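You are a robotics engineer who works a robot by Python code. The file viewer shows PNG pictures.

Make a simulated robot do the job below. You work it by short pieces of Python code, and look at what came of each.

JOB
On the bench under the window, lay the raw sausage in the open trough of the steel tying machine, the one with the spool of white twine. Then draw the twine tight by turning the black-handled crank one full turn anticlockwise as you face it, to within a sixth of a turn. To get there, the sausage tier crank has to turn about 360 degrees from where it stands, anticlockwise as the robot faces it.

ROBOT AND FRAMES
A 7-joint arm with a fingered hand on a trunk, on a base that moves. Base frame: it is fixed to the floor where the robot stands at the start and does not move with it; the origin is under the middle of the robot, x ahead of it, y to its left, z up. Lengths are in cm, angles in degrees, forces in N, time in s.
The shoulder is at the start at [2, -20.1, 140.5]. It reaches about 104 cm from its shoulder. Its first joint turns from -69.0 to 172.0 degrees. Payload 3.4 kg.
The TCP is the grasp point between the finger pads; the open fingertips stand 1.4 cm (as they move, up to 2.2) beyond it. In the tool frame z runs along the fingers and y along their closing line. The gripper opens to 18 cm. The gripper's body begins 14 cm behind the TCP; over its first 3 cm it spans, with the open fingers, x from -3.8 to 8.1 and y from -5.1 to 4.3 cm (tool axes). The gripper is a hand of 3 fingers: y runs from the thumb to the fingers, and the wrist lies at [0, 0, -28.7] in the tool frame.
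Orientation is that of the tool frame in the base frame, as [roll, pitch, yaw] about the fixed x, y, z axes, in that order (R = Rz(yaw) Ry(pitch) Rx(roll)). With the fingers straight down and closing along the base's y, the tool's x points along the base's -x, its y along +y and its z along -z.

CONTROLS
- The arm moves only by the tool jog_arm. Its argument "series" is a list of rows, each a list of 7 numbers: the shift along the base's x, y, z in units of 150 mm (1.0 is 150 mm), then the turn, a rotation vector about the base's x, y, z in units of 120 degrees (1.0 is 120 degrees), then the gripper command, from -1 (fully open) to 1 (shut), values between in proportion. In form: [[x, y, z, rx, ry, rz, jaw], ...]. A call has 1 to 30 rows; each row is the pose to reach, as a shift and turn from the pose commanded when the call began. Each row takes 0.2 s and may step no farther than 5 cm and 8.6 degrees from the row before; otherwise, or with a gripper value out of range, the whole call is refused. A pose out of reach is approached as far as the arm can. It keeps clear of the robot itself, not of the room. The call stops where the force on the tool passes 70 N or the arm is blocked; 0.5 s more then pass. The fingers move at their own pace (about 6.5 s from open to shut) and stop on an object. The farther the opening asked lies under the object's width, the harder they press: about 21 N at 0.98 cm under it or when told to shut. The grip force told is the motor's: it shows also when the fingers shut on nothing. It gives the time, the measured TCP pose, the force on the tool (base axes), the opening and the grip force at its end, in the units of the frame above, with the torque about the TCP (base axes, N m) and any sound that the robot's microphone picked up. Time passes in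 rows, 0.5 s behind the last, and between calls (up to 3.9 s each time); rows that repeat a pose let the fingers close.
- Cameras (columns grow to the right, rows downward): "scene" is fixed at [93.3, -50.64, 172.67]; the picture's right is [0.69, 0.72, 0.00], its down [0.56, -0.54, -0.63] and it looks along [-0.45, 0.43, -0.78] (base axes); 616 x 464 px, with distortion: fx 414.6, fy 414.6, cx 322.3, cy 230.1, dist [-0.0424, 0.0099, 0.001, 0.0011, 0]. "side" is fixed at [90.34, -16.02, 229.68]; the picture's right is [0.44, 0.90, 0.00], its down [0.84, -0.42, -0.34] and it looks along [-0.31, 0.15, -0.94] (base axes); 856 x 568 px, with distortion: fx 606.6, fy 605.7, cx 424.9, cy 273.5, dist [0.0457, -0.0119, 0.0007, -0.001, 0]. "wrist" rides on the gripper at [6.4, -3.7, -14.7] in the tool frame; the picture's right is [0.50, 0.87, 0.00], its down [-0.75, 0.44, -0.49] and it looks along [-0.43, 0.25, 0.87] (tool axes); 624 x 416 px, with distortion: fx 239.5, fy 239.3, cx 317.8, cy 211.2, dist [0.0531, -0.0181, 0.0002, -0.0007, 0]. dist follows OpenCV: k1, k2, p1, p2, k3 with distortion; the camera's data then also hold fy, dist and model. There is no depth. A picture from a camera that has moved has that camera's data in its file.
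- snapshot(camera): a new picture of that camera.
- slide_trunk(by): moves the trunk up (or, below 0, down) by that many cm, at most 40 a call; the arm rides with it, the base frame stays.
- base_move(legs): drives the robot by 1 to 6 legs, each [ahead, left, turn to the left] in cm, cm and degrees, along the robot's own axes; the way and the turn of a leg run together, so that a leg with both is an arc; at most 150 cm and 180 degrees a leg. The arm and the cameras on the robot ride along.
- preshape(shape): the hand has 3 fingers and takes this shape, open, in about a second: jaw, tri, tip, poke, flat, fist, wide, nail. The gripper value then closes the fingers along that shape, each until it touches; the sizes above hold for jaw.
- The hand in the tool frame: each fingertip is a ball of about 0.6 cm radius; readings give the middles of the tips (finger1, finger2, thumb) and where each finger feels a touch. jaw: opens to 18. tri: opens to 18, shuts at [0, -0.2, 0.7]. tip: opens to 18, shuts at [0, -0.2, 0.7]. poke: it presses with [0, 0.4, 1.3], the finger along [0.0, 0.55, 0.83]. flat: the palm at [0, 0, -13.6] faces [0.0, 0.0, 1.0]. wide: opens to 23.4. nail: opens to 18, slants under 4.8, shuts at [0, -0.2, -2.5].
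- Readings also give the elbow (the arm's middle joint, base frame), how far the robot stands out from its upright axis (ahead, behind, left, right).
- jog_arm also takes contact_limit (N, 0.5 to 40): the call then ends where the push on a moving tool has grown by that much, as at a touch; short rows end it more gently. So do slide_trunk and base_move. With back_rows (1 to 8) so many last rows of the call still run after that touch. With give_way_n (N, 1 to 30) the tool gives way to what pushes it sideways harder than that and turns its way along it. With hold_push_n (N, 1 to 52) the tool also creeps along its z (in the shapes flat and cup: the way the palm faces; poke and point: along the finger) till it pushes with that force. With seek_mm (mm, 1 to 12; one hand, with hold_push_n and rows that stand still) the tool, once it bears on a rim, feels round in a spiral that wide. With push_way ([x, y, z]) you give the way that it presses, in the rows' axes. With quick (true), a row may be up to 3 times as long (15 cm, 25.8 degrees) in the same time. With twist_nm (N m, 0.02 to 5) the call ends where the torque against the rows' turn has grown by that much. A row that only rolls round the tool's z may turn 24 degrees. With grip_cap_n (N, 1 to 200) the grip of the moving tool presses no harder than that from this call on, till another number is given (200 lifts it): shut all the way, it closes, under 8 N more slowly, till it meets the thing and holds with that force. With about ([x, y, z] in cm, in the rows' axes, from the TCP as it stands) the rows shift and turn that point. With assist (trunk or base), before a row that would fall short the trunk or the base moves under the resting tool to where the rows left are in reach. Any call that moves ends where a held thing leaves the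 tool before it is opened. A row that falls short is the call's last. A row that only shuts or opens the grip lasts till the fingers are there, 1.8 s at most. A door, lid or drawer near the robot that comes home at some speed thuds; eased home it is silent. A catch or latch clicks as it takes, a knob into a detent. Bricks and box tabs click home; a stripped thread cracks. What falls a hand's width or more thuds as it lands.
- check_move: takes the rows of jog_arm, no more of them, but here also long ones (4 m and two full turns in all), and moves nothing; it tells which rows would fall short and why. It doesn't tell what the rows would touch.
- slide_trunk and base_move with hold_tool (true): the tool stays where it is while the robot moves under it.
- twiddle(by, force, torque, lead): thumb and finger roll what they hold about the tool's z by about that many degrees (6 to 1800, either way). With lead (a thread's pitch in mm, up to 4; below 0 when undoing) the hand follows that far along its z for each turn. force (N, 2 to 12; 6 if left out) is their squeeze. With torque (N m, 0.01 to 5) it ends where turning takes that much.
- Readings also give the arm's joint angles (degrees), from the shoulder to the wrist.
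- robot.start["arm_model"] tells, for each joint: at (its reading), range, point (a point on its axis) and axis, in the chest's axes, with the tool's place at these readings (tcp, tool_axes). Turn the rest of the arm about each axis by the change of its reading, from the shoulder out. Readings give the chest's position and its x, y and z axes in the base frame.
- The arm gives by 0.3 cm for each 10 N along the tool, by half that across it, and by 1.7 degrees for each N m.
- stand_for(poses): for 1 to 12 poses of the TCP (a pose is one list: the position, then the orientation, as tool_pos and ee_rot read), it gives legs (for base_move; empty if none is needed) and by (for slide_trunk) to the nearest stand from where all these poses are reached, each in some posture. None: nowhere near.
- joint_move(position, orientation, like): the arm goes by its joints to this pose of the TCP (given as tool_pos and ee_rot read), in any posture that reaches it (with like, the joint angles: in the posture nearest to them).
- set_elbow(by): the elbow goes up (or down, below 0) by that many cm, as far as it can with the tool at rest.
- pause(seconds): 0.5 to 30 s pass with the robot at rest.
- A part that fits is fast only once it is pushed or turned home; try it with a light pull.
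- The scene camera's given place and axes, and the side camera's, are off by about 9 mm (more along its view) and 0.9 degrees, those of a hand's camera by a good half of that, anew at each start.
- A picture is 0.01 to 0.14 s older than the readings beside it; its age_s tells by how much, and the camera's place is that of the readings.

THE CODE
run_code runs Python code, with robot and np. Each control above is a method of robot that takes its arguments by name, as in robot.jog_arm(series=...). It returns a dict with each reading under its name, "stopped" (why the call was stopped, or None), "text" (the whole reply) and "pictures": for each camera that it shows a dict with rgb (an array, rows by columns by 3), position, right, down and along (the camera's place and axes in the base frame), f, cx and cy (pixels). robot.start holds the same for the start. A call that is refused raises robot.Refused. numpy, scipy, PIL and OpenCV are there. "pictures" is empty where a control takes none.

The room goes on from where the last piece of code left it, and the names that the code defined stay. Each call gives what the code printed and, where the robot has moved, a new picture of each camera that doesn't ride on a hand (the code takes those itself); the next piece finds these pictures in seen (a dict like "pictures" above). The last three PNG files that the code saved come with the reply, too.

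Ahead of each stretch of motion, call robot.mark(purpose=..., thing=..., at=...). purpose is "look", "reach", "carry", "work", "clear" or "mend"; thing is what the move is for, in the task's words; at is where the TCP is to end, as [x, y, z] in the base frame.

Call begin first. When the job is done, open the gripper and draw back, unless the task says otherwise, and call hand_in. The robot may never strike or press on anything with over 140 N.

Request:
begin()

```text
The code runs in /workdir/runs/start0.
clock: 0.0
tool_pos: [43.44, -38.89, 123.27]
ee_rot: [180.0, -0.1, 180.0]
wrist_force: [0.2, 0.9, 0.6]
ft_torque: [0.0, 0.01, 0.01]
grip_width: 17.99
gripper_force: 0.0
shape: jaw
fingertips: [[8.29, 4.79, 0.74], [-8.31, 4.79, 0.7], [0.02, -9.63, 0.64]]
joint angles: [71.1, 74.8, -48.3, 124.3, 99.2, -112.2, -40.5]
elbow: [14.53, -56.64, 138.6]
trunk travel left (down, up): [-51.0, 3.2]
robot x, y, heading: [0.13, -0.37, 0.0]
stands out: [52.7, 27.5, 26.2, 65.4]
chest position: [0.23, -0.82, 140.45]
chest axes: [[1.0, 0.0, -0.0027], [0.0, 1.0, 0.0056], [0.0027, -0.0056, 1.0]]
at 0 s; pictures: scene, side
```

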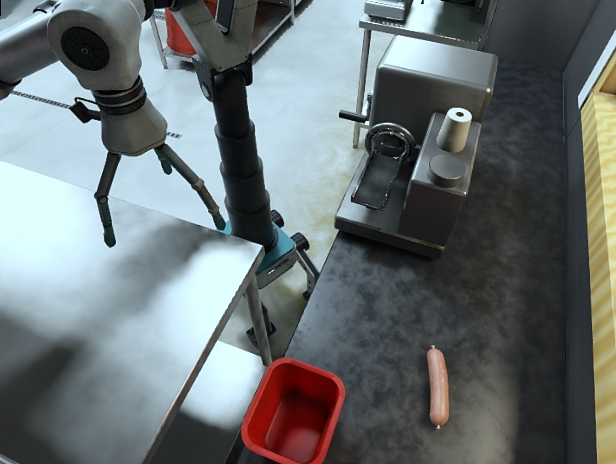

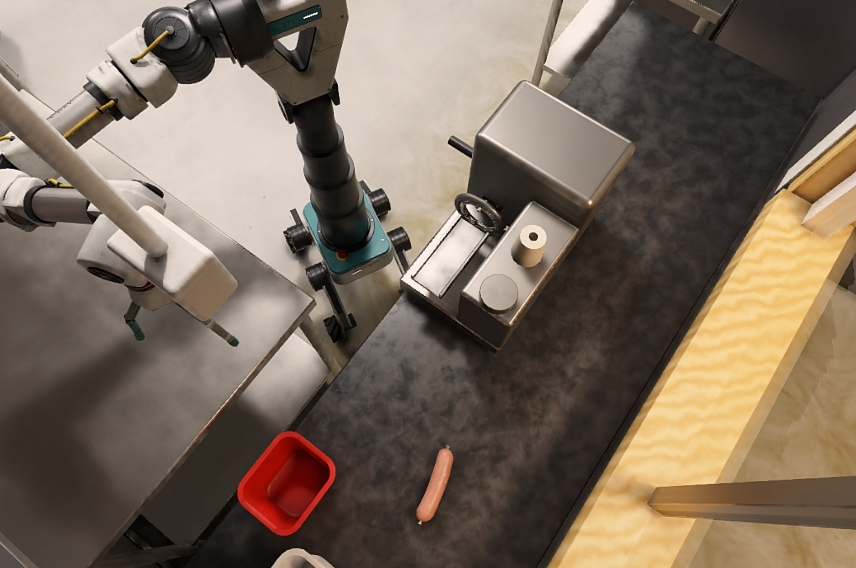

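```python
import numpy as np, cv2, pprint
from PIL import Image
s=robot.start
for k,v in s.items():
    if k not in('pictures',): print(k, ':', v)
for k,p in s['pictures'].items():
    print(k,{a:b for a,b in p.items() if a!='rgb'})
def crop(p,box,sc,name):
    im=Image.fromarray(p['rgb']).crop(box); im=im.resize((im.width*sc,im.height*sc),Image.BICUBIC); im.save(name)
P0=s['pictures']
crop(P0['scene'],(320,20,520,280),5,'a.png')
crop(P0['side'],(390,70,650,360),4,'b.png')
w=robot.snapshot(camera='wrist')
print(w.keys())
W0=w['pictures']['wrist']
print({a:b for a,b in W0.items() if a!='rgb'})
crop(W0,(0,0,624,416),2,'c.png')
```

```text
stopped : None
text : clock: 0.0
tool_pos: [43.44, -38.89, 123.27]
ee_rot: [180.0, -0.1, 180.0]
wrist_force: [0.2, 0.9, 0.6]
ft_torque: [0.0, 0.01, 0.01]
grip_width: 17.99
gripper_force: 0.0
shape: jaw
fingertips: [[8.29, 4.79, 0.74], [-8.31, 4.79, 0.7], [0.02, -9.63, 0.64]]
joint angles: [71.1, 74.8, -48.3, 124.3, 99.2, -112.2, -40.5]
elbow: [14.53, -56.64, 138.6]
trunk travel left (down, up): [-51.0, 3.2]
robot x, y, heading: [0.13, -0.37, 0.0]
stands out: [52.7, 27.5, 26.2, 65.4]
chest position: [0.23, -0.82, 140.45]
chest axes: [[1.0, 0.0, -0.0027], [0.0, 1.0, 0.0056], [0.0027, -0.0056, 1.0]]
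clock : 0.0
tool_pos : [43.44, -38.89, 123.27]
ee_rot : [180.0, -0.1, 180.0]
wrist_force : [0.2, 0.9, 0.6]
ft_torque : [0.0, 0.01, 0.01]
grip_width : 17.99
gripper_force : 0.0
shape : jaw
fingertips : [[8.29, 4.79, 0.74], [-8.31, 4.79, 0.7], [0.02, -9.63, 0.64]]
joint angles : [71.1, 74.8, -48.3, 124.3, 99.2, -112.2, -40.5]
elbow : [14.53, -56.64, 138.6]
trunk travel left (down, up) : [-51.0, 3.2]
robot x, y, heading : [0.13, -0.37, 0.0]
stands out : [52.7, 27.5, 26.2, 65.4]
chest position : [0.23, -0.82, 140.45]
chest axes : [[1.0, 0.0, -0.0027], [0.0, 1.0, 0.0056], [0.0027, -0.0056, 1.0]]
arm_model : {'at': [71.14, 74.79, -48.29, 124.31, 99.22, -112.21, -40.54], 'range': [[-66.0, 170.0], [-23.0, 147.0], [-147.0, 147.0], [2.0, 144.0], [-164.0, 164.0], [-115.0, 115.0], [-172.0, 172.0]], 'point': [[1.73, -11.81, 0.13], [1.73, -19.3, 0.17], [4.6, -30.45, -0.74], [14.17, -55.82, -1.59], [23.27, -49.97, 3.15], [42.81, -37.19, 12.22], [42.83, -37.25, 6.72]], 'axis': [[0.0, -1.0, 0.0056], [-0.3215, -0.0053, -0.9469], [0.2485, -0.9654, -0.0789], [-0.3679, -0.1694, 0.9143], [0.6001, 0.7079, 0.3726], [0.7601, -0.6497, 0.0102], [0.004, -0.011, -0.9999]], 'slides': [False, False, False, False, False, False, False], 'tcp': [42.93, -37.5, -16.5], 'tool_axes': [[-1.0, -0.0002, -0.004], [-0.0002, 0.9999, -0.011], [0.004, -0.011, -0.9999]]}
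scene {'position': array([ 93.3 , -50.64, 172.67]), 'right': array([0.6892, 0.7246, 0.    ]), 'down': array([ 0.5648, -0.5371, -0.6265]), 'along': array([-0.454 ,  0.4318, -0.7794]), 'f': 414.6, 'cx': 322.3, 'cy': 230.1, 'fy': 414.6, 'dist': array([-0.0424,  0.0099,  0.001 ,  0.0011,  0.    ]), 'model': 'radial', 'age_s': 0.112}
wrist {'position': array([ 37.12, -42.72, 137.95]), 'right': array([-0.4995,  0.8663,  0.0013]), 'down': array([0.7547, 0.4344, 0.4917]), 'along': array([ 0.4254,  0.2466, -0.8708]), 'f': 239.5, 'cx': 317.8, 'cy': 211.2, 'fy': 239.3, 'dist': array([ 0.0531, -0.0181,  0.0002, -0.0007,  0.    ]), 'model': 'radial', 'age_s': 0.045}
side {'position': array([ 90.34, -16.02, 229.68]), 'right': array([0.4429, 0.8966, 0.    ]), 'down': array([ 0.8421, -0.416 , -0.3432]), 'along': array([-0.3077,  0.152 , -0.9393]), 'f': 606.6, 'cx': 424.9, 'cy': 273.5, 'fy': 605.7, 'dist': array([ 0.0457, -0.0119,  0.0007, -0.001 ,  0.    ]), 'model': 'radial', 'age_s': 0.093}
dict_keys(['stopped', 'text', 'taken', 'pictures'])
{'position': array([ 37.12, -42.72, 137.95]), 'right': array([-0.4995,  0.8663,  0.0013]), 'down': array([0.7547, 0.4344, 0.4917]), 'along': array([ 0.4254,  0.2466, -0.8708]), 'f': 239.5, 'cx': 317.8, 'cy': 211.2, 'fy': 239.3, 'dist': array([ 0.0531, -0.0181,  0.0002, -0.0007,  0.    ]), 'model': 'radial', 'age_s': 0.045}
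at 0 s; pictures: a.png, b.png, c.png
```

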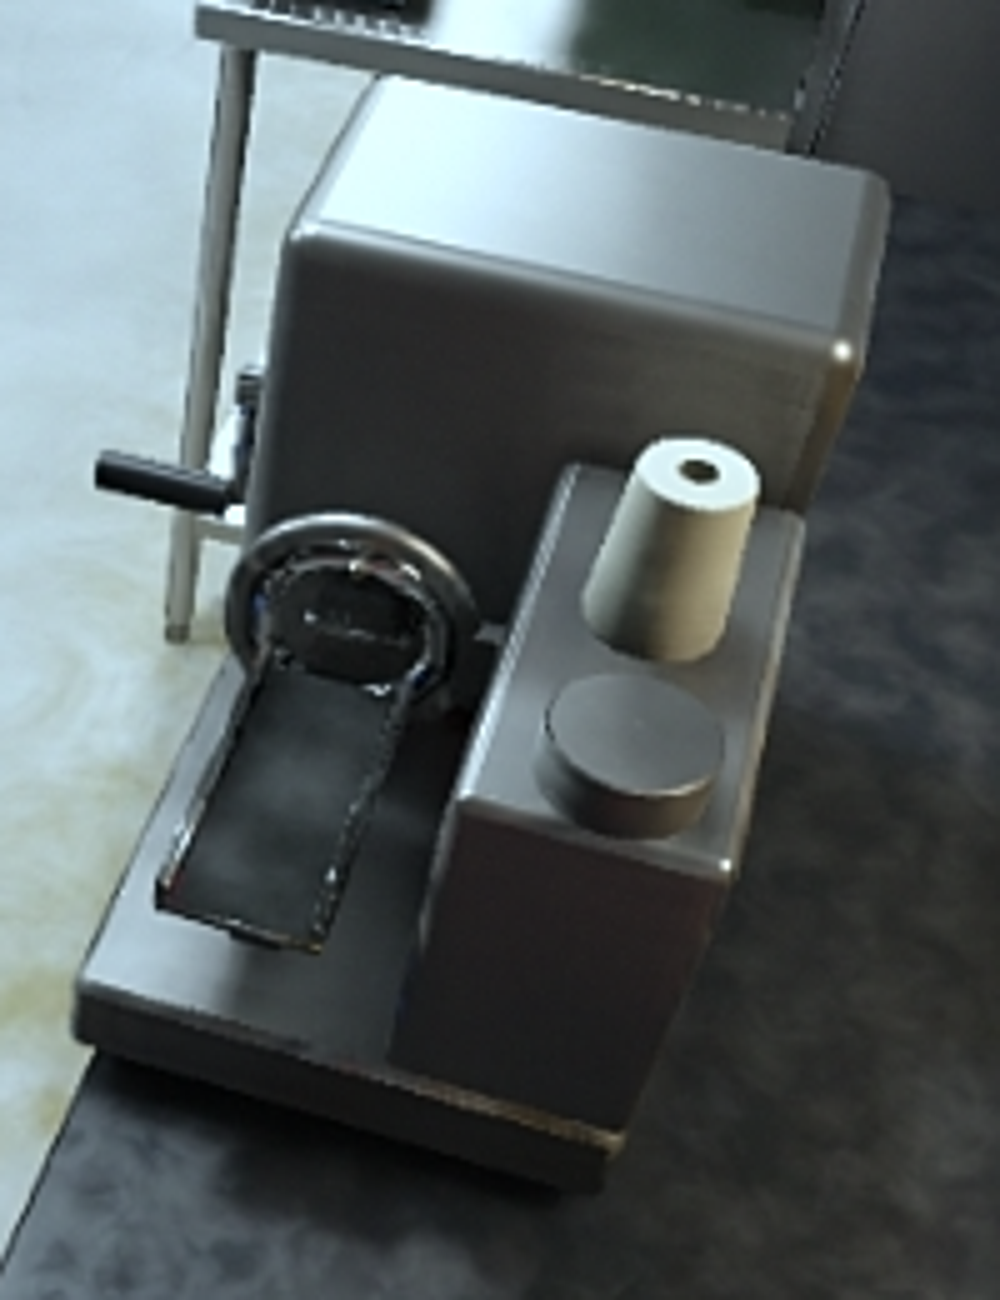

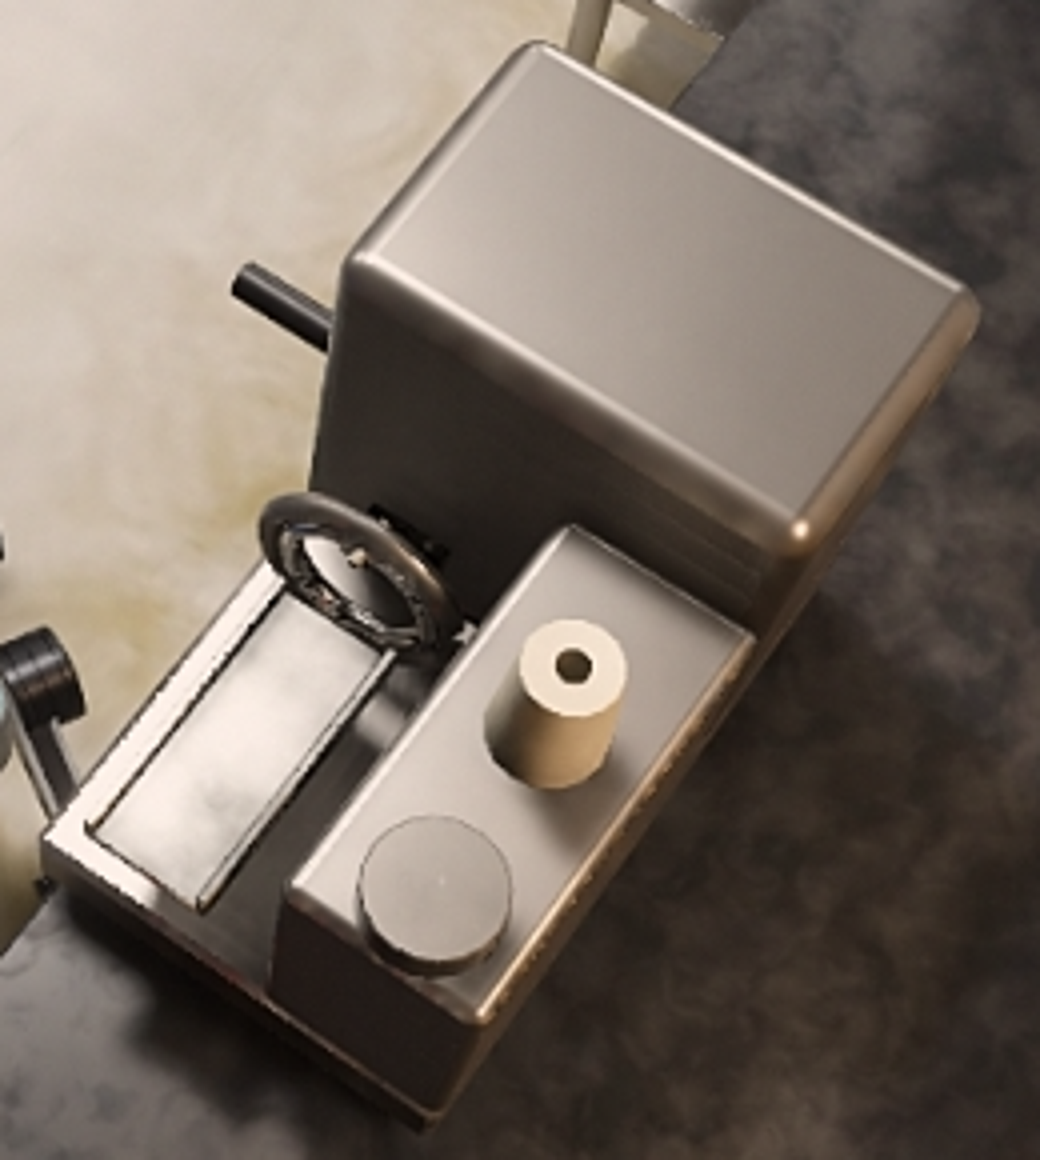

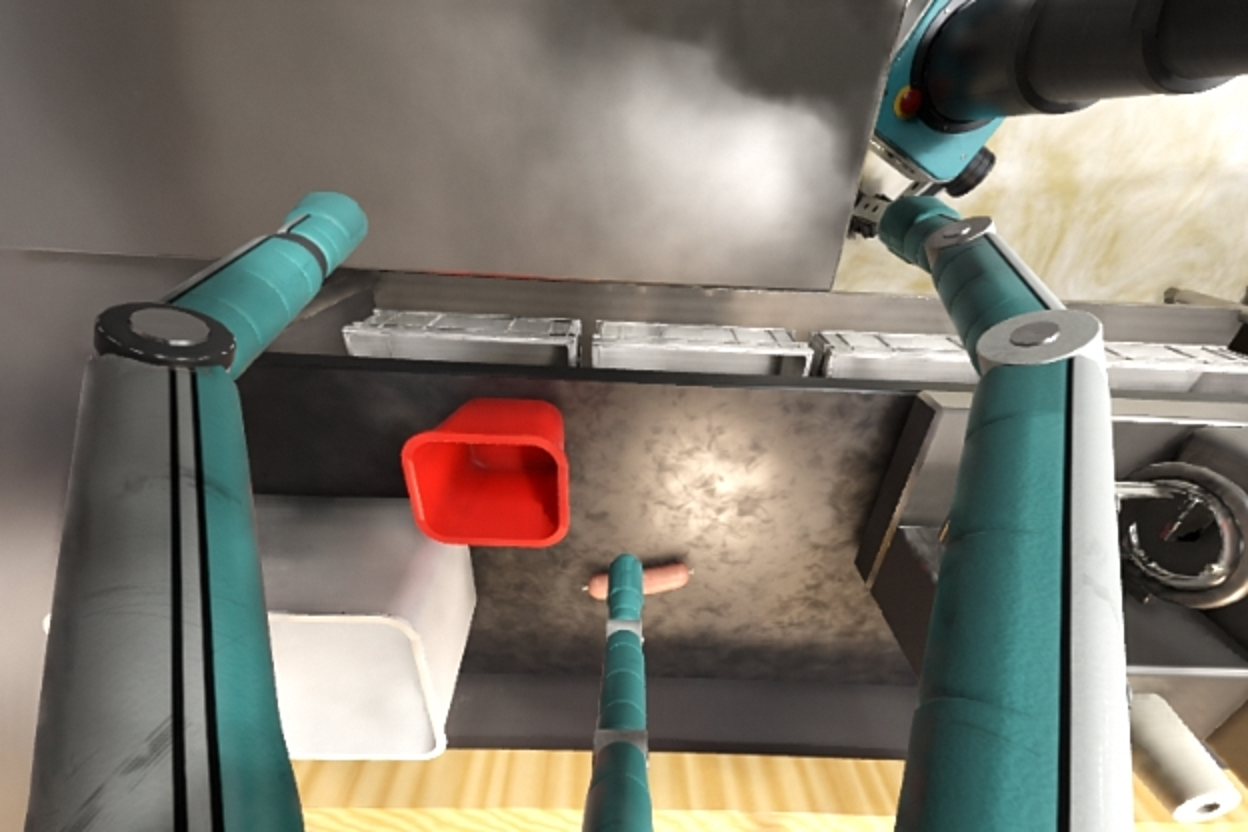

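```python
def Kd(p):
    return np.array([[p['f'],0,p['cx']],[0,p.get('fy',p['f']),p['cy']],[0,0,1.]]), np.array(p['dist'],float)
def Rc(p): return np.array([p['right'],p['down'],p['along']],float)
def ray(p,uv):
    K,d=Kd(p); n=cv2.undistortPointsIter(np.array([[uv]],float),K,d,None,None,(3,100,1e-9))[0,0]
    v=Rc(p).T@np.array([n[0],n[1],1]); return np.array(p['position'],float), v/np.linalg.norm(v)
def proj(p,X):
    K,d=Kd(p); X=np.atleast_2d(np.array(X,float)); Xc=(X-p['position'])@Rc(p).T
    return cv2.projectPoints(Xc,np.zeros(3),np.zeros(3),K,d)[0][:,0]
def tri(obs):
    A=np.zeros((3,3));b=np.zeros(3);rs=[ray(p,uv) for p,uv in obs]
    for o,v in rs:
        M=np.eye(3)-np.outer(v,v);A+=M;b+=M@o
    X=np.linalg.solve(A,b)
    return X,[round(float(np.linalg.norm(np.cross(X-o,v))),2) for o,v in rs]
def onz(p,uv,z):
    o,v=ray(p,uv); return o+v*(z-o[2])/v[2]
np.set_printoptions(precision=2,suppress=True,linewidth=150)
sc,sd=P0['scene'],P0['side']
A=lambda u,v:(320+(u+.5)/5-.5,20+(v+.5)/5-.5)
B=lambda u,v:(390+(u+.5)/4-.5,70+(v+.5)/4-.5)
C=lambda u,v:((u+.5)/2-.5,(v+.5)/2-.5)
F={'spool':[A(698,470),B(573,665),C(1210,808)],
'disc':[A(637,724),B(441,881)],
'hend':[A(100,470),B(243,278)],
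'tr_fl':[A(160,908),B(88,845)],
'tr_fr':[A(319,950),B(201,910)],
'top1':[A(842,350),B(798,532)],
'top2':[A(303,230),B(360,262)],
'low1':[A(724,866),B(479,1016)],
'low2':[A(465,796),B(294,886)],
'saus1':[(433,346.5),(447.5,446.5),C(692,571)],
'saus2':[(438,427.5),(420,522.5),C(585,588)],
}
for k,v in F.items():
    print(k,*tri(list(zip([sc,sd],v[:2]))), *(tri(list(zip([sc,sd,W0],v))) if len(v)>2 else []))
crop(sc,(400,330,480,440),8,'a.png');crop(sd,(390,430,480,540),8,'b.png');crop(W0,(280,260,360,320),10,'c.png')
```

```text
spool [ 56.73  25.61 116.98] [0.92, 0.92] [ 56.32  26.03 116.66] [1.12, 0.8, 0.51]
disc [ 62.37  15.49 111.54] [0.71, 0.71]
hend [16.98 28.29 94.98] [0.87, 0.87]
tr_fl [47.95  1.87 98.3 ] [0.4, 0.4]
tr_fr [54.32  6.14 97.3 ] [0.67, 0.67]
top1 [ 55.31  39.99 116.34] [1.08, 1.08]
top2 [ 31.64  26.91 117.84] [1.04, 1.04]
low1 [ 68.74  14.58 108.02] [0.59, 0.59]
low2 [ 58.44   9.25 108.55] [0.7, 0.7]
saus1 [83.09 -6.6  83.95] [0.02, 0.02] [82.95 -6.29 83.17] [0.1, 0.27, 0.25]
saus2 [ 94.49 -19.38  83.24] [0.22, 0.22] [ 94.47 -19.29  83.29] [0.22, 0.25, 0.19]
at 0 s; pictures: a.png, b.png, c.png
```

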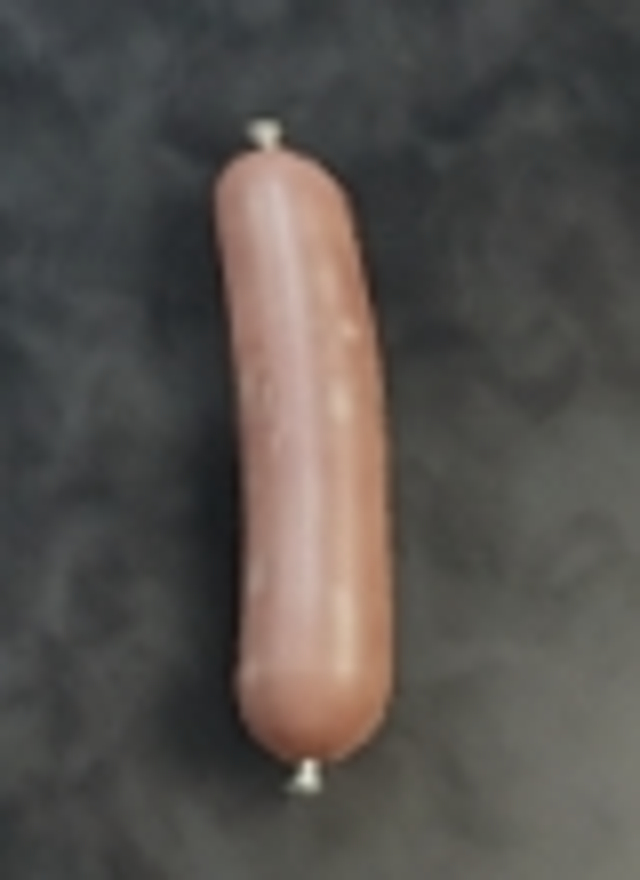

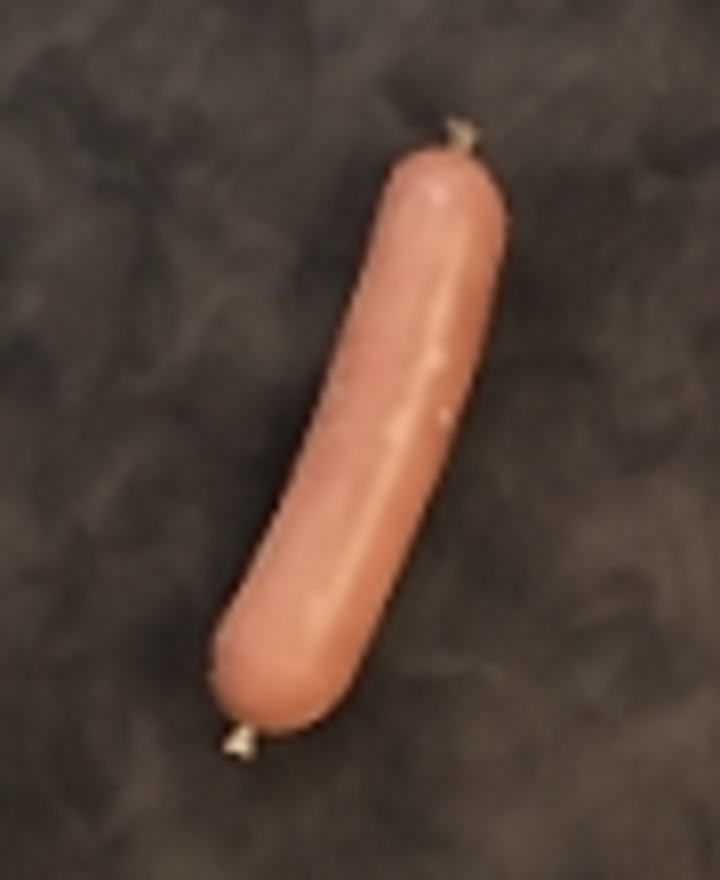

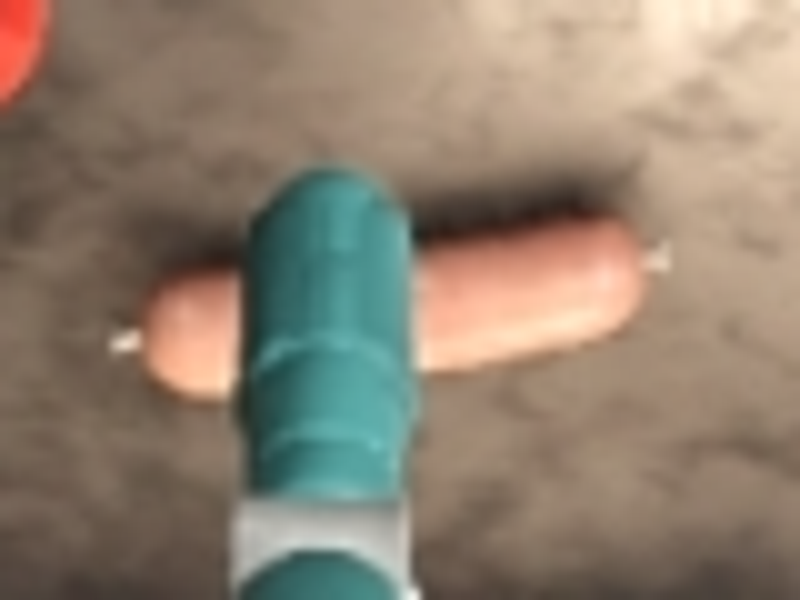

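```python
crop(sd,(180,140,440,440),4,'a.png');crop(sc,(160,170,360,400),5,'b.png');crop(sc,(0,0,616,200),2,'c.png')
print(tri([(sc,(264,246)),(sd,(315,299))]))
print(robot.stand_for(poses=[[88.7,-12.8,83.5,180,0,130]]))
print(robot.stand_for(poses=[[88.7,-12.8,83.5,180,0,-50]]))
for uv in [(338,232),(290,343),(228,463)]: print('edge sc',onz(sc,uv,81.5))
for uv in [(402,293),(330,385),(190,565),(632,4),(560,95),(818,99),(520,567)]: print('edge sd',onz(sd,uv,81.5))
```

```text
(array([ 39.83, -19.79,  92.07]), [0.38, 0.38])
{'stopped': None, 'text': 'legs: [[15.0, 0.0, 0.0], [0.0, 0.0, 15.0]]\nby: -40.0', 'legs': [[15.0, 0.0, 0.0], [0.0, 0.0, 15.0]], 'by': -40.0, 'pictures': {}}
{'stopped': None, 'text': 'legs: [[15.0, 0.0, 0.0], [0.0, 0.0, 15.0]]\nby: -40.0', 'legs': [[15.0, 0.0, 0.0], [0.0, 0.0, 15.0]], 'by': -40.0, 'pictures': {}}
edge sc [43.73  2.6  81.5 ]
edge sc [ 59.37 -28.73  81.5 ]
edge sc [ 69.89 -53.96  81.5 ]
edge sd [43.98  0.32 81.5 ]
edge sd [ 57.48 -25.5   81.5 ]
edge sd [ 79.87 -67.94  81.5 ]
edge sd [ -9.03 103.89  81.5 ]
edge sd [ 9.68 67.52 81.5 ]
edge sd [ 43.86 132.02  81.5 ]
edge sd [112.42  -3.67  81.5 ]
at 0 s; pictures: scene, side, a.png, b.png, c.png
```

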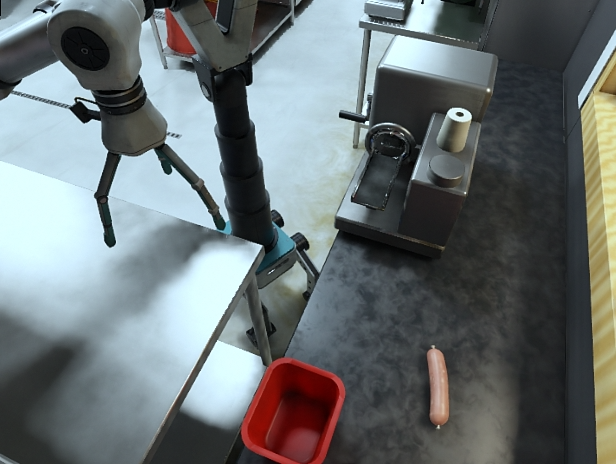

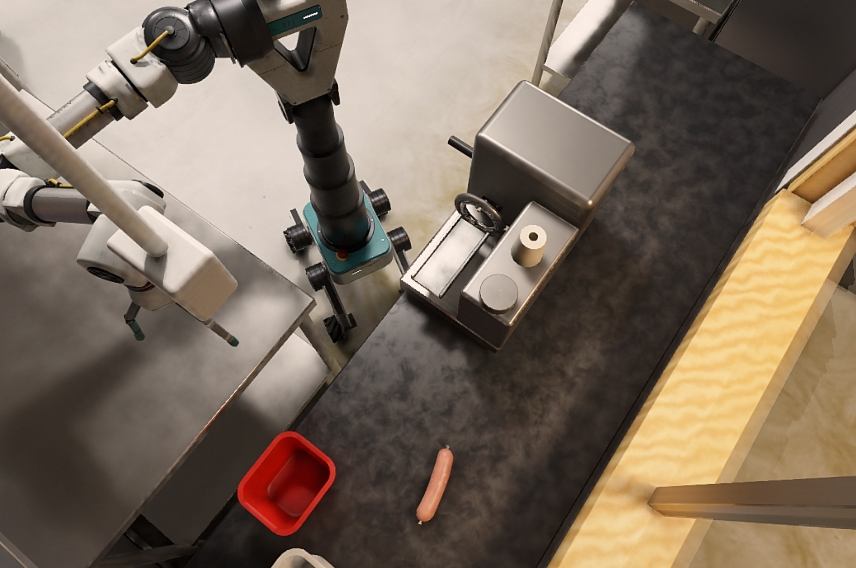

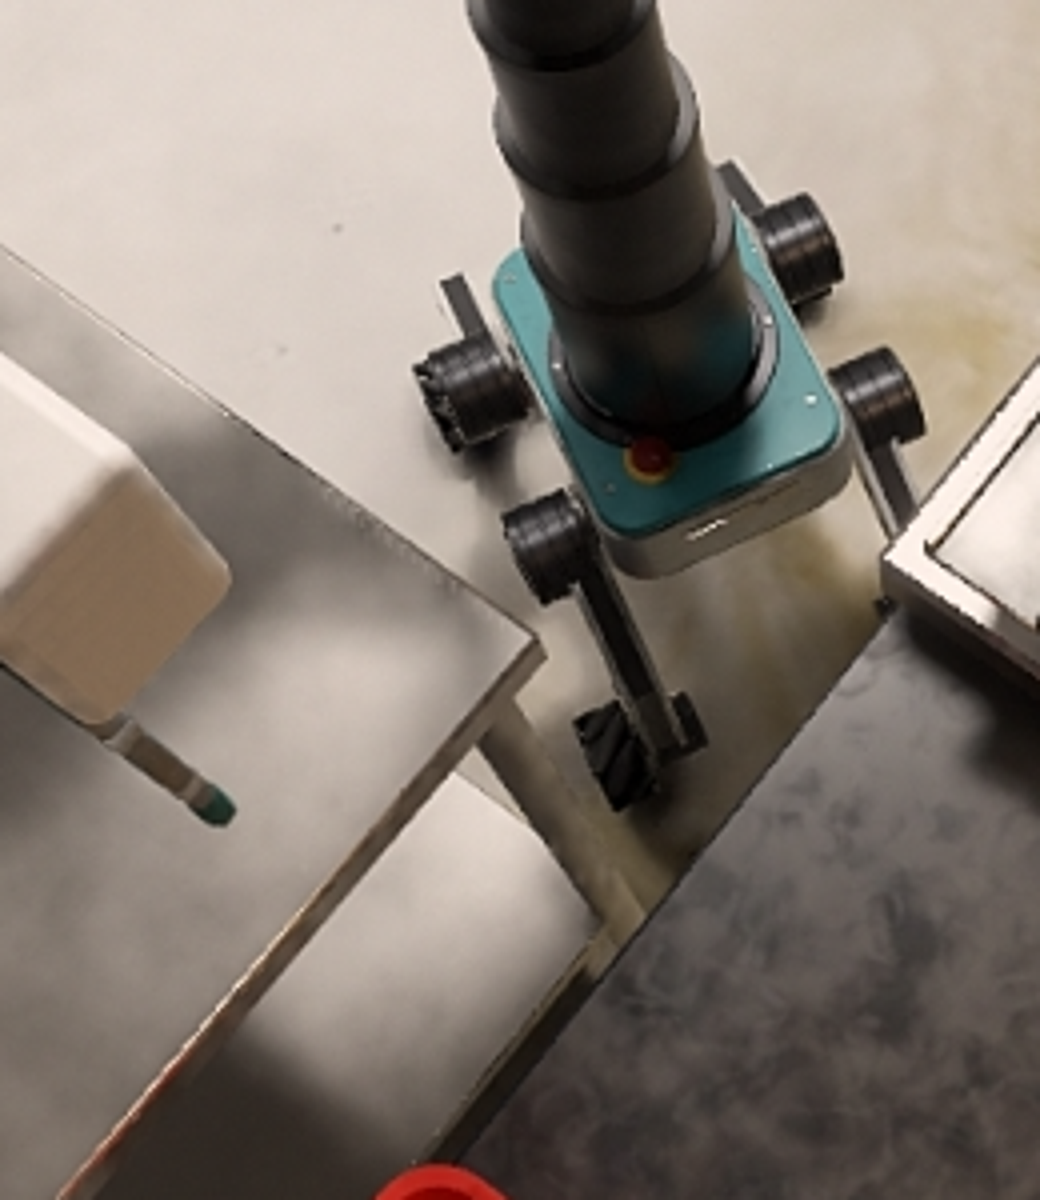

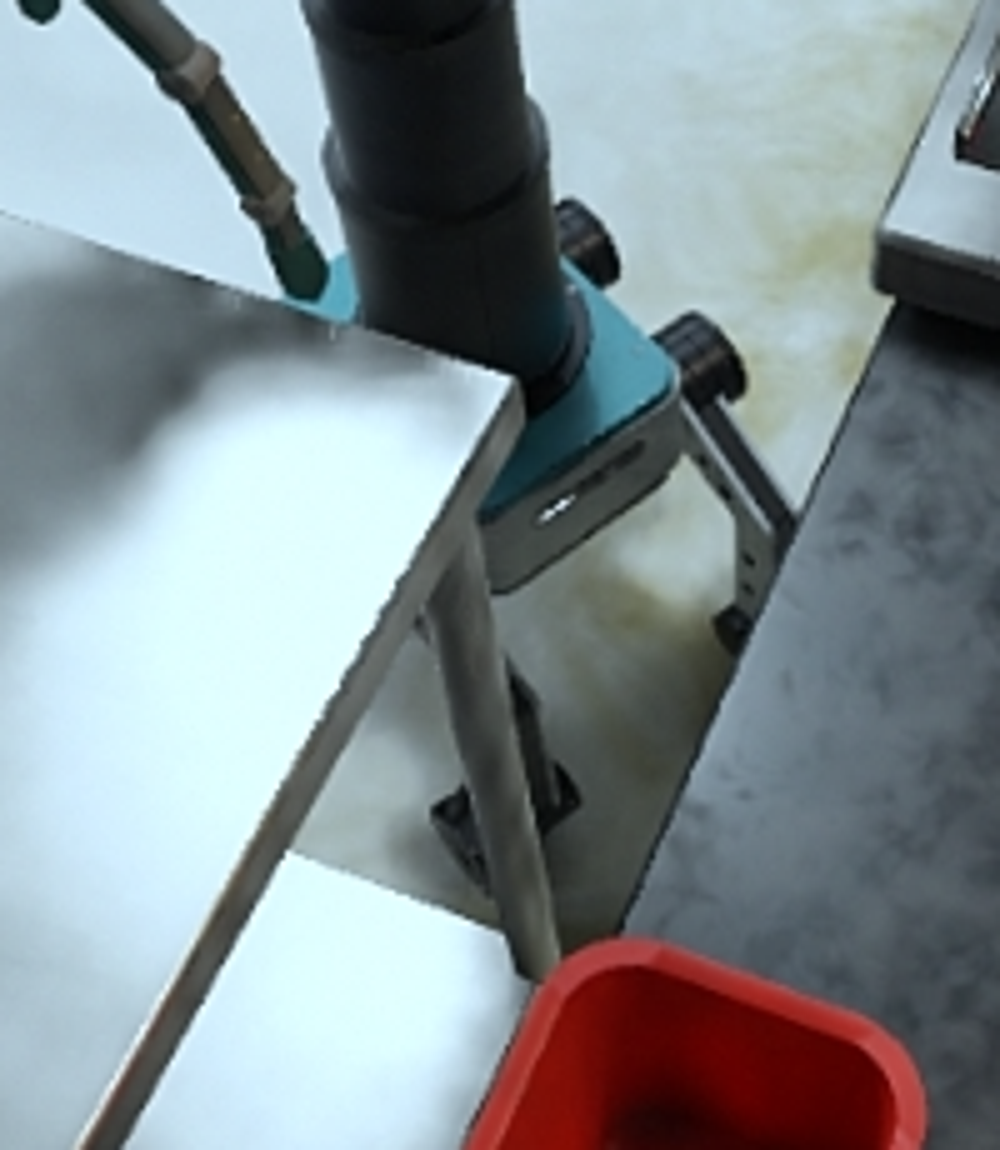

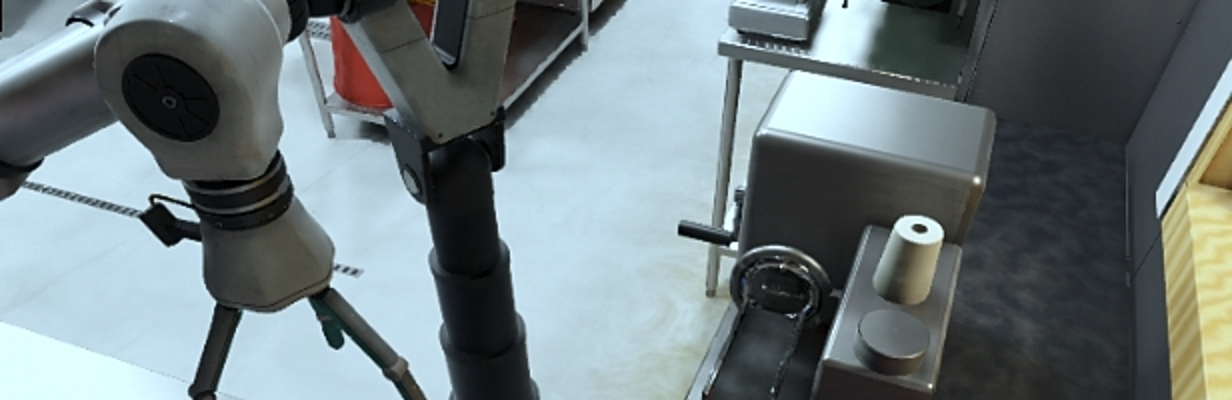

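```python
from scipy.spatial.transform import Rotation as Rot
from scipy.optimize import least_squares
th=np.radians(27.4); U=np.array([np.cos(th),np.sin(th),0]); V=np.array([-np.sin(th),np.cos(th),0]); Z=np.array([0,0,1.])
uvz=lambda X:np.array([X@U,X@V,X[2]])
xyz=lambda u,v,z:u*U+v*V+z*Z
B2=lambda u,v:(180+(u+.5)/4-.5,140+(v+.5)/4-.5)
A2=lambda u,v:(160+(u+.5)/5-.5,170+(v+.5)/5-.5)
print('scene cam in side',proj(sd,sc['position']))
for n,uv,z in [('wheel FR front',(620,808),6),('wheel FR back',(575,718),6),('hub in',(705,740),6),('knee',(660,715),20),('hip FR',(505,520),28),('hip FL',(920,420),28),('hip BR',(415,370),28)]:
    print(n,onz(sd,B2(*uv),z))
X,e=tri([(sc,A2(637,350)),(sd,B2(811,400))]);print('screw',X,e)
X,e=tri([(sc,A2(535,970)),(sd,B2(620,925))]);print('table leg at shelf',X,uvz(X),e)
for z in (15,20,25):
  print('bench shelf',z,[uvz(onz(W0,C(*uv),z)) for uv in [(600,284),(900,294),(1150,302)]])
print('bench edge',[uvz(onz(W0,C(*uv),81.5)) for uv in [(300,367),(600,381),(900,391)]])
print('table edge',[uvz(onz(sd,uv,92)) for uv in [(315,299),(180,202),(20,90),(100,545)]])
for k,v in F.items():
    print(k,uvz(tri(list(zip([sc,sd,W0],v)))[0]))
for a,b,c in [((277,361),(288,432),(565,440)),((343,380),(335,466),(565,540))]:
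    X,e=tri([(sc,a),(sd,b),(W0,C(*c))]);print('red',X,uvz(X),e)
X,e=tri([(sd,(292,549)),(W0,C(413,620))]);print('white',X,uvz(X),e)
print('far leg',uvz(onz(sc,(356,148),0)),uvz(onz(sc,(165,68),0)),uvz(onz(sc,(293,24),0)))
```

```text
scene cam in side [[ 30.02 756.76]]
wheel FR front [ 26.53 -22.38   6.  ]
wheel FR back [ 16.55 -22.74   6.  ]
hub in [ 24.03 -12.54   6.  ]
knee [ 24.28 -15.42  20.  ]
hip FR [  4.3  -20.51  28.  ]
hip FL [11.89 16.6  28.  ]
hip BR [-12.73 -22.22  28.  ]
screw [13.34  6.49 45.82] [0.1, 0.1]
table leg at shelf [ 40.8  -26.4   27.96] [ 24.08 -42.21  27.96] [1.33, 1.33]
bench shelf 15 [array([ 42.81, -62.63,  15.  ]), array([42.32, 13.19, 15.  ]), array([42.16, 75.42, 15.  ])]
bench shelf 20 [array([ 41.61, -62.32,  20.  ]), array([41.14, 10.41, 20.  ]), array([40.98, 70.11, 20.  ])]
bench shelf 25 [array([ 40.41, -62.01,  25.  ]), array([39.96,  7.64, 25.  ]), array([39.81, 64.81, 25.  ])]
bench edge [array([ 38.99, -95.56,  81.5 ]), array([ 39.14, -58.43,  81.5 ]), array([ 38.91, -19.74,  81.5 ])]
table edge [array([ 25.84, -35.92,  92.  ]), array([-17.66, -36.16,  92.  ]), array([-74.27, -36.96,  92.  ]), array([  24.62, -102.06,   92.  ])]
spool [ 61.98  -2.81 116.66]
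disc [ 62.5  -14.95 111.54]
hend [28.1  17.3  94.98]
tr_fl [ 43.43 -20.41  98.3 ]
tr_fr [ 51.05 -19.54  97.3 ]
top1 [ 67.51  10.05 116.34]
top2 [ 40.47   9.33 117.84]
low1 [ 67.73 -18.69 108.02]
low2 [ 56.14 -18.68 108.55]
saus1 [ 70.75 -43.75  83.17]
saus2 [ 74.99 -60.6   83.29]
red [ 65.   -36.15  93.35] [ 41.07 -62.01  93.35] [0.29, 0.81, 0.55]
red [ 76.58 -29.9   94.82] [ 54.23 -61.79  94.82] [0.39, 0.45, 0.21]
white [ 87.34 -41.94 102.92] [ 58.24 -77.43 102.92] [0.61, 0.61]
far leg [ 12.64 113.78   0.  ] [-158.13  158.98    0.  ] [-89.31 261.61   0.  ]
at 0 s; pictures: none, as the robot has not moved
```

```python
am=s['arm_model']; q0=np.array(am['at']); PT=np.array(am['point']); AX=np.array(am['axis']); AX/=np.linalg.norm(AX,axis=1)[:,None]; RG=np.array(am['range'])
def fk(q):
    R=np.eye(3);t=np.zeros(3);pts=[]
    for i in range(7):
        pts.append(R@PT[i]+t)
        Ri=Rot.from_rotvec(AX[i]*np.radians(q[i]-q0[i])).as_matrix()
        t=t+R@(PT[i]-Ri@PT[i]);R=R@Ri
    return R@np.array(am['tcp'])+t, R@np.array(am['tool_axes']).T, np.array(pts)
Rz=lambda a:Rot.from_euler('z',a,degrees=True).as_matrix()
def ik(p,R,base,qs):
    cp,hd=base; Rb=Rz(hd); pl=Rb.T@(p-cp); Rl=Rb.T@R
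    def f(q):
        a,b,_=fk(q); return np.r_[a-pl,30*Rot.from_matrix(b@Rl.T).as_rotvec(),0.003*(q-qs)]
    r=least_squares(f,np.clip(qs,RG[:,0]+.01,RG[:,1]-.01),bounds=(RG[:,0],RG[:,1]))
    return r.x,np.linalg.norm(r.fun[:6]),fk(r.x)[2]@Rb.T+cp
def Rdown(a): # tool y at heading a
    y=np.array([np.cos(np.radians(a)),np.sin(np.radians(a)),0]);z=-Z;return np.c_[np.cross(y,z),y,z]
def simpath(poses,base,q,n=8):
    for (p0,R0),(p1,R1) in zip(poses[:-1],poses[1:]):
        rv=Rot.from_matrix(R1@R0.T).as_rotvec();em=0
        for t in np.linspace(0,1,n+1)[1:]:
            q,e,pts=ik(p0+(p1-p0)*t,Rot.from_rotvec(rv*t).as_matrix()@R0,base,q);em=max(em,e)
        print(uvz(p1),q.round(0),'err %.2f'%em,'elbow',uvz(pts[3]))
    return q
for zc in (130,125,120):
    print(zc);base=(xyz(6,-4,zc),27.4)
    q=simpath([(xyz(49.3,-42.5,zc-17.2),Rdown(117.4)),(xyz(73.7,-52,95),Rdown(41.5)),(xyz(73.7,-52,83.7),Rdown(41.5)),(xyz(62,-40,108),Rdown(36)),(xyz(48,-11,108),Rdown(27.4)),(xyz(48,-11,100),Rdown(27.4)),(xyz(48,-11,110),Rdown(27.4))],base,q0)
```

```text
130
[ 73.7 -52.   95. ] [ 72.  42. -61.  53.  70. -94.  -7.] err 0.00 elbow [ 37.27 -46.84 122.12]
[ 73.7 -52.   83.7] [ 66.  36. -63.  41.  69. -83. -12.] err 0.00 elbow [ 38.3  -43.54 118.04]
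[ 62. -40. 108.] [  70.   56.  -53.  102.   83. -112.   32.] err 0.00 elbow [ 30.36 -53.99 124.02]
[ 48. -11. 108.] [  72.   36.  -58.  132.   92. -115.   92.] err 0.00 elbow [ 39.5  -43.51 121.59]
[ 48. -11. 100.] [  64.   37.  -65.  132.   80. -110.   89.] err 0.00 elbow [ 37.41 -44.38 117.26]
[ 48. -11. 110.] [  75.   36.  -58.  131.   96. -115.   93.] err 0.00 elbow [ 39.93 -43.54 123.42]
125
[ 73.7 -52.   95. ] [ 75.  42. -61.  55.  70. -99.  -6.] err 0.00 elbow [ 37.46 -47.21 119.19]
[ 73.7 -52.   83.7] [ 68.  39. -62.  48.  69. -88.  -9.] err 0.00 elbow [ 37.52 -45.55 114.71]
[ 62. -40. 108.] [  77.   56.  -55.  100.   87. -115.   32.] err 0.00 elbow [ 31.21 -53.78 121.86]
[ 48. -11. 108.] [  81.   36.  -59.  129.  101. -114.   94.] err 0.00 elbow [ 40.28 -43.82 121.88]
[ 48. -11. 100.] [  73.   38.  -65.  132.   89. -109.   91.] err 0.00 elbow [ 38.82 -44.78 117.21]
[ 48. -11. 110.] [  83.   36.  -58.  128.  104. -115.   94.] err 0.00 elbow [ 40.56 -43.54 123.15]
120
[ 73.7 -52.   95. ] [  80.   42.  -60.   54.   70. -104.   -6.] err 0.00 elbow [ 37.92 -47.09 116.46]
[ 73.7 -52.   83.7] [ 71.  41. -61.  52.  69. -93.  -7.] err 0.00 elbow [ 37.27 -46.65 111.6 ]
[ 62. -40. 108.] [  89.   57.  -64.   97.   93. -115.   33.] err 0.00 elbow [ 31.38 -53.8  121.54]
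[ 48. -11. 108.] [  94.   38.  -66.  126.  110. -109.   92.] err 0.00 elbow [ 39.72 -44.58 124.09]
[ 48. -11. 100.] [  87.   40.  -71.  131.   99. -104.   92.] err 0.00 elbow [ 39.26 -45.59 119.51]
[ 48. -11. 110.] [  96.   37.  -64.  124.  112. -110.   92.] err 0.00 elbow [ 39.77 -44.26 125.25]
at 0 s; pictures: none, as the robot has not moved
```

```python
robot.mark(purpose='reach',thing='raw sausage',at=[89.3,-12.3,83.8])
r=robot.slide_trunk(by=-10); print(r['stopped'],r['tool_pos'])
r=robot.base_move(legs=[[6.8,-2.1,27.4]]); print(r['text'])
W1=robot.snapshot(camera='wrist')['pictures']['wrist']; r1=r
crop(W1,(0,0,624,416),2,'c.png')
```

```text
None [43.4, -38.86, 113.38]
clock: 3.7
tool_pos: [63.39, -15.38, 113.28]
ee_rot: [180.0, 0.0, -153.0]
wrist_force: [0.3, -0.5, -0.1]
ft_torque: [0.03, -0.02, -0.01]
grip_width: 17.99
gripper_force: 0.0
shape: jaw
fingertips: [[8.29, 4.79, 0.74], [-8.31, 4.79, 0.7], [0.02, -9.63, 0.64]]
joint angles: [62.6, 72.9, -37.2, 125.0, 98.2, -115.7, -39.9]
elbow: [46.31, -43.76, 126.5]
trunk travel left (down, up): [-41.1, 13.1]
robot x, y, heading: [6.95, -0.53, 26.9]
stands out: [52.5, 28.6, 26.1, 65.2]
chest position: [8.08, -0.85, 130.46]
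chest axes: [[0.8908, 0.4542, -0.0133], [-0.4541, 0.8909, 0.0057], [0.0144, 0.001, 0.9999]]
at 4 s; pictures: scene, side, c.png
```

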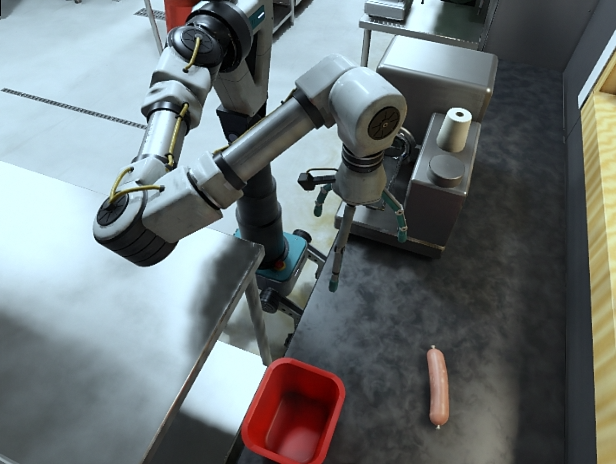

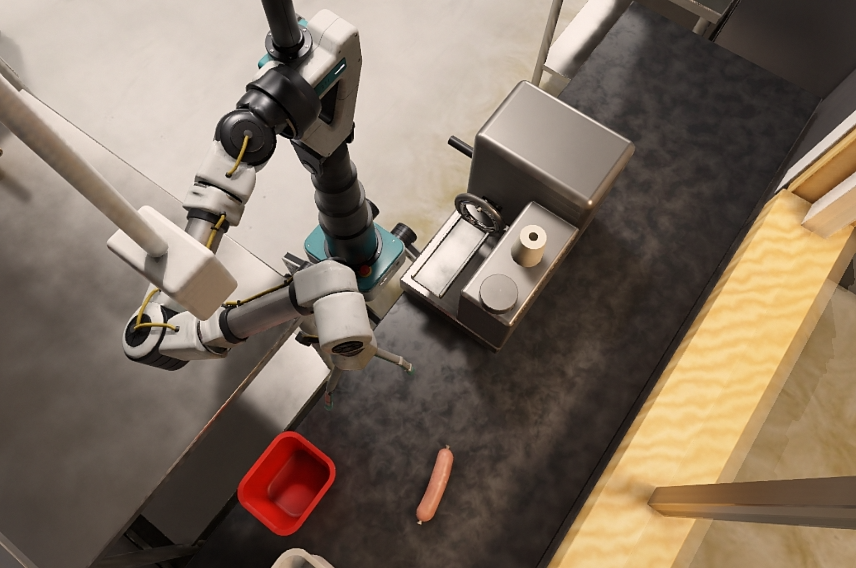

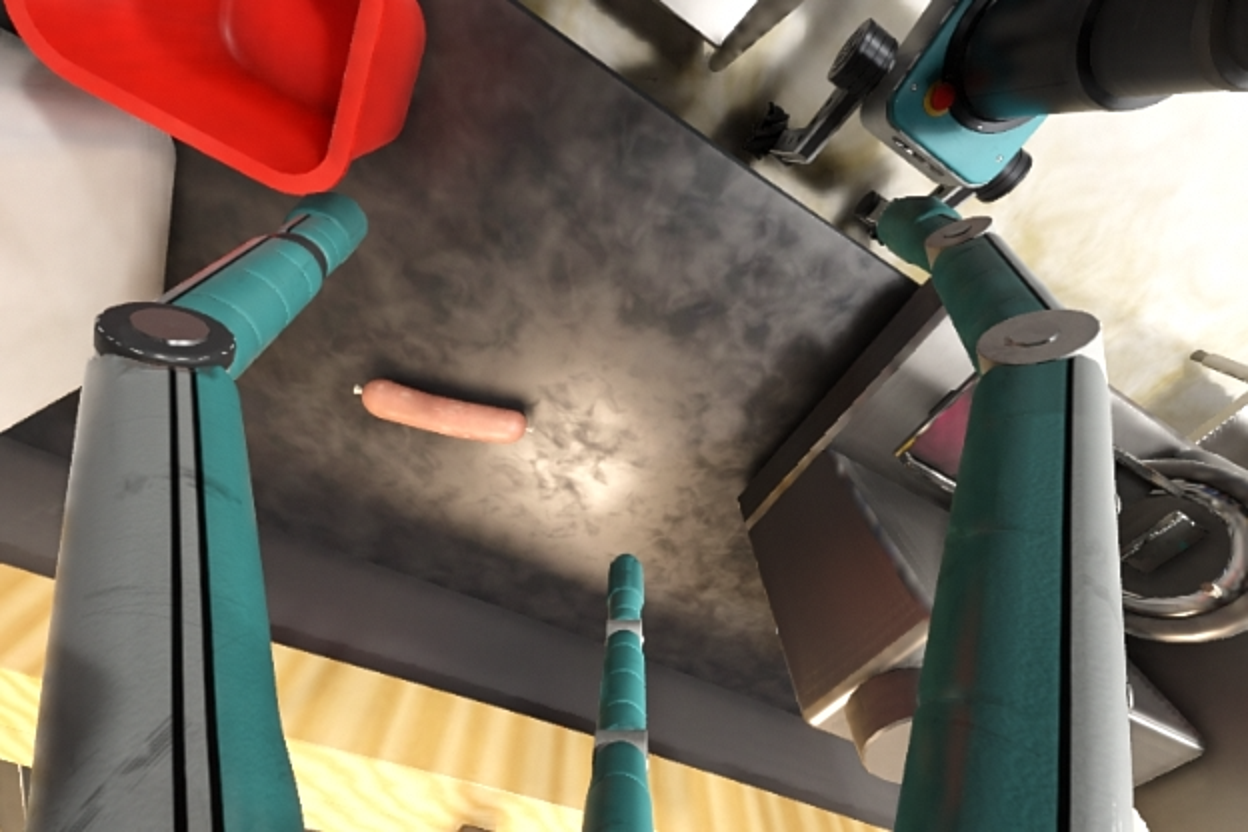

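```python
S1=dict(seen)
def tips(r):
    R=Rot.from_euler('xyz',r['ee_rot'],degrees=True).as_matrix(); return np.array(r['fingertips'])@R.T+np.array(r['tool_pos'])
def patches(items,name,h=14,scl=10,cols=4):
    tiles=[]
    for p,uv,lab in items:
        u,v=uv; M=np.array([[scl,0,(h-u)*scl],[0,scl,(h-v)*scl]],float)
        t=cv2.warpAffine(np.ascontiguousarray(p['rgb']),M,(2*h*scl,2*h*scl),flags=cv2.INTER_CUBIC)
        t=(255*(t/255.)**0.75).astype(np.uint8)
        cv2.drawMarker(t,(h*scl,h*scl),(255,0,255),cv2.MARKER_CROSS,10,1)
        cv2.putText(t,'%s %.1f %.1f'%(lab,u,v),(3,14),0,0.45,(255,255,0),1);tiles.append(t)
    while len(tiles)%cols: tiles.append(tiles[0]*0)
    Image.fromarray(np.vstack([np.hstack(tiles[i:i+cols]) for i in range(0,len(tiles),cols)])).save(name)
it=[]
for nm,p,rr in [('sc0',sc,s),('sd0',sd,s),('sc1',S1['scene'],r1),('sd1',S1['side'],r1),('w',W1,r1)]:
    for i,uv in enumerate(proj(p,tips(rr))): it.append((p,uv,nm+' %d'%i))
patches(it,'a.png')
crop(W1,(420,160,624,416),5,'b.png'); crop(W0,(540,180,624,416),5,'c.png')
```

```text
at 4 s; pictures: a.png, b.png, c.png
```

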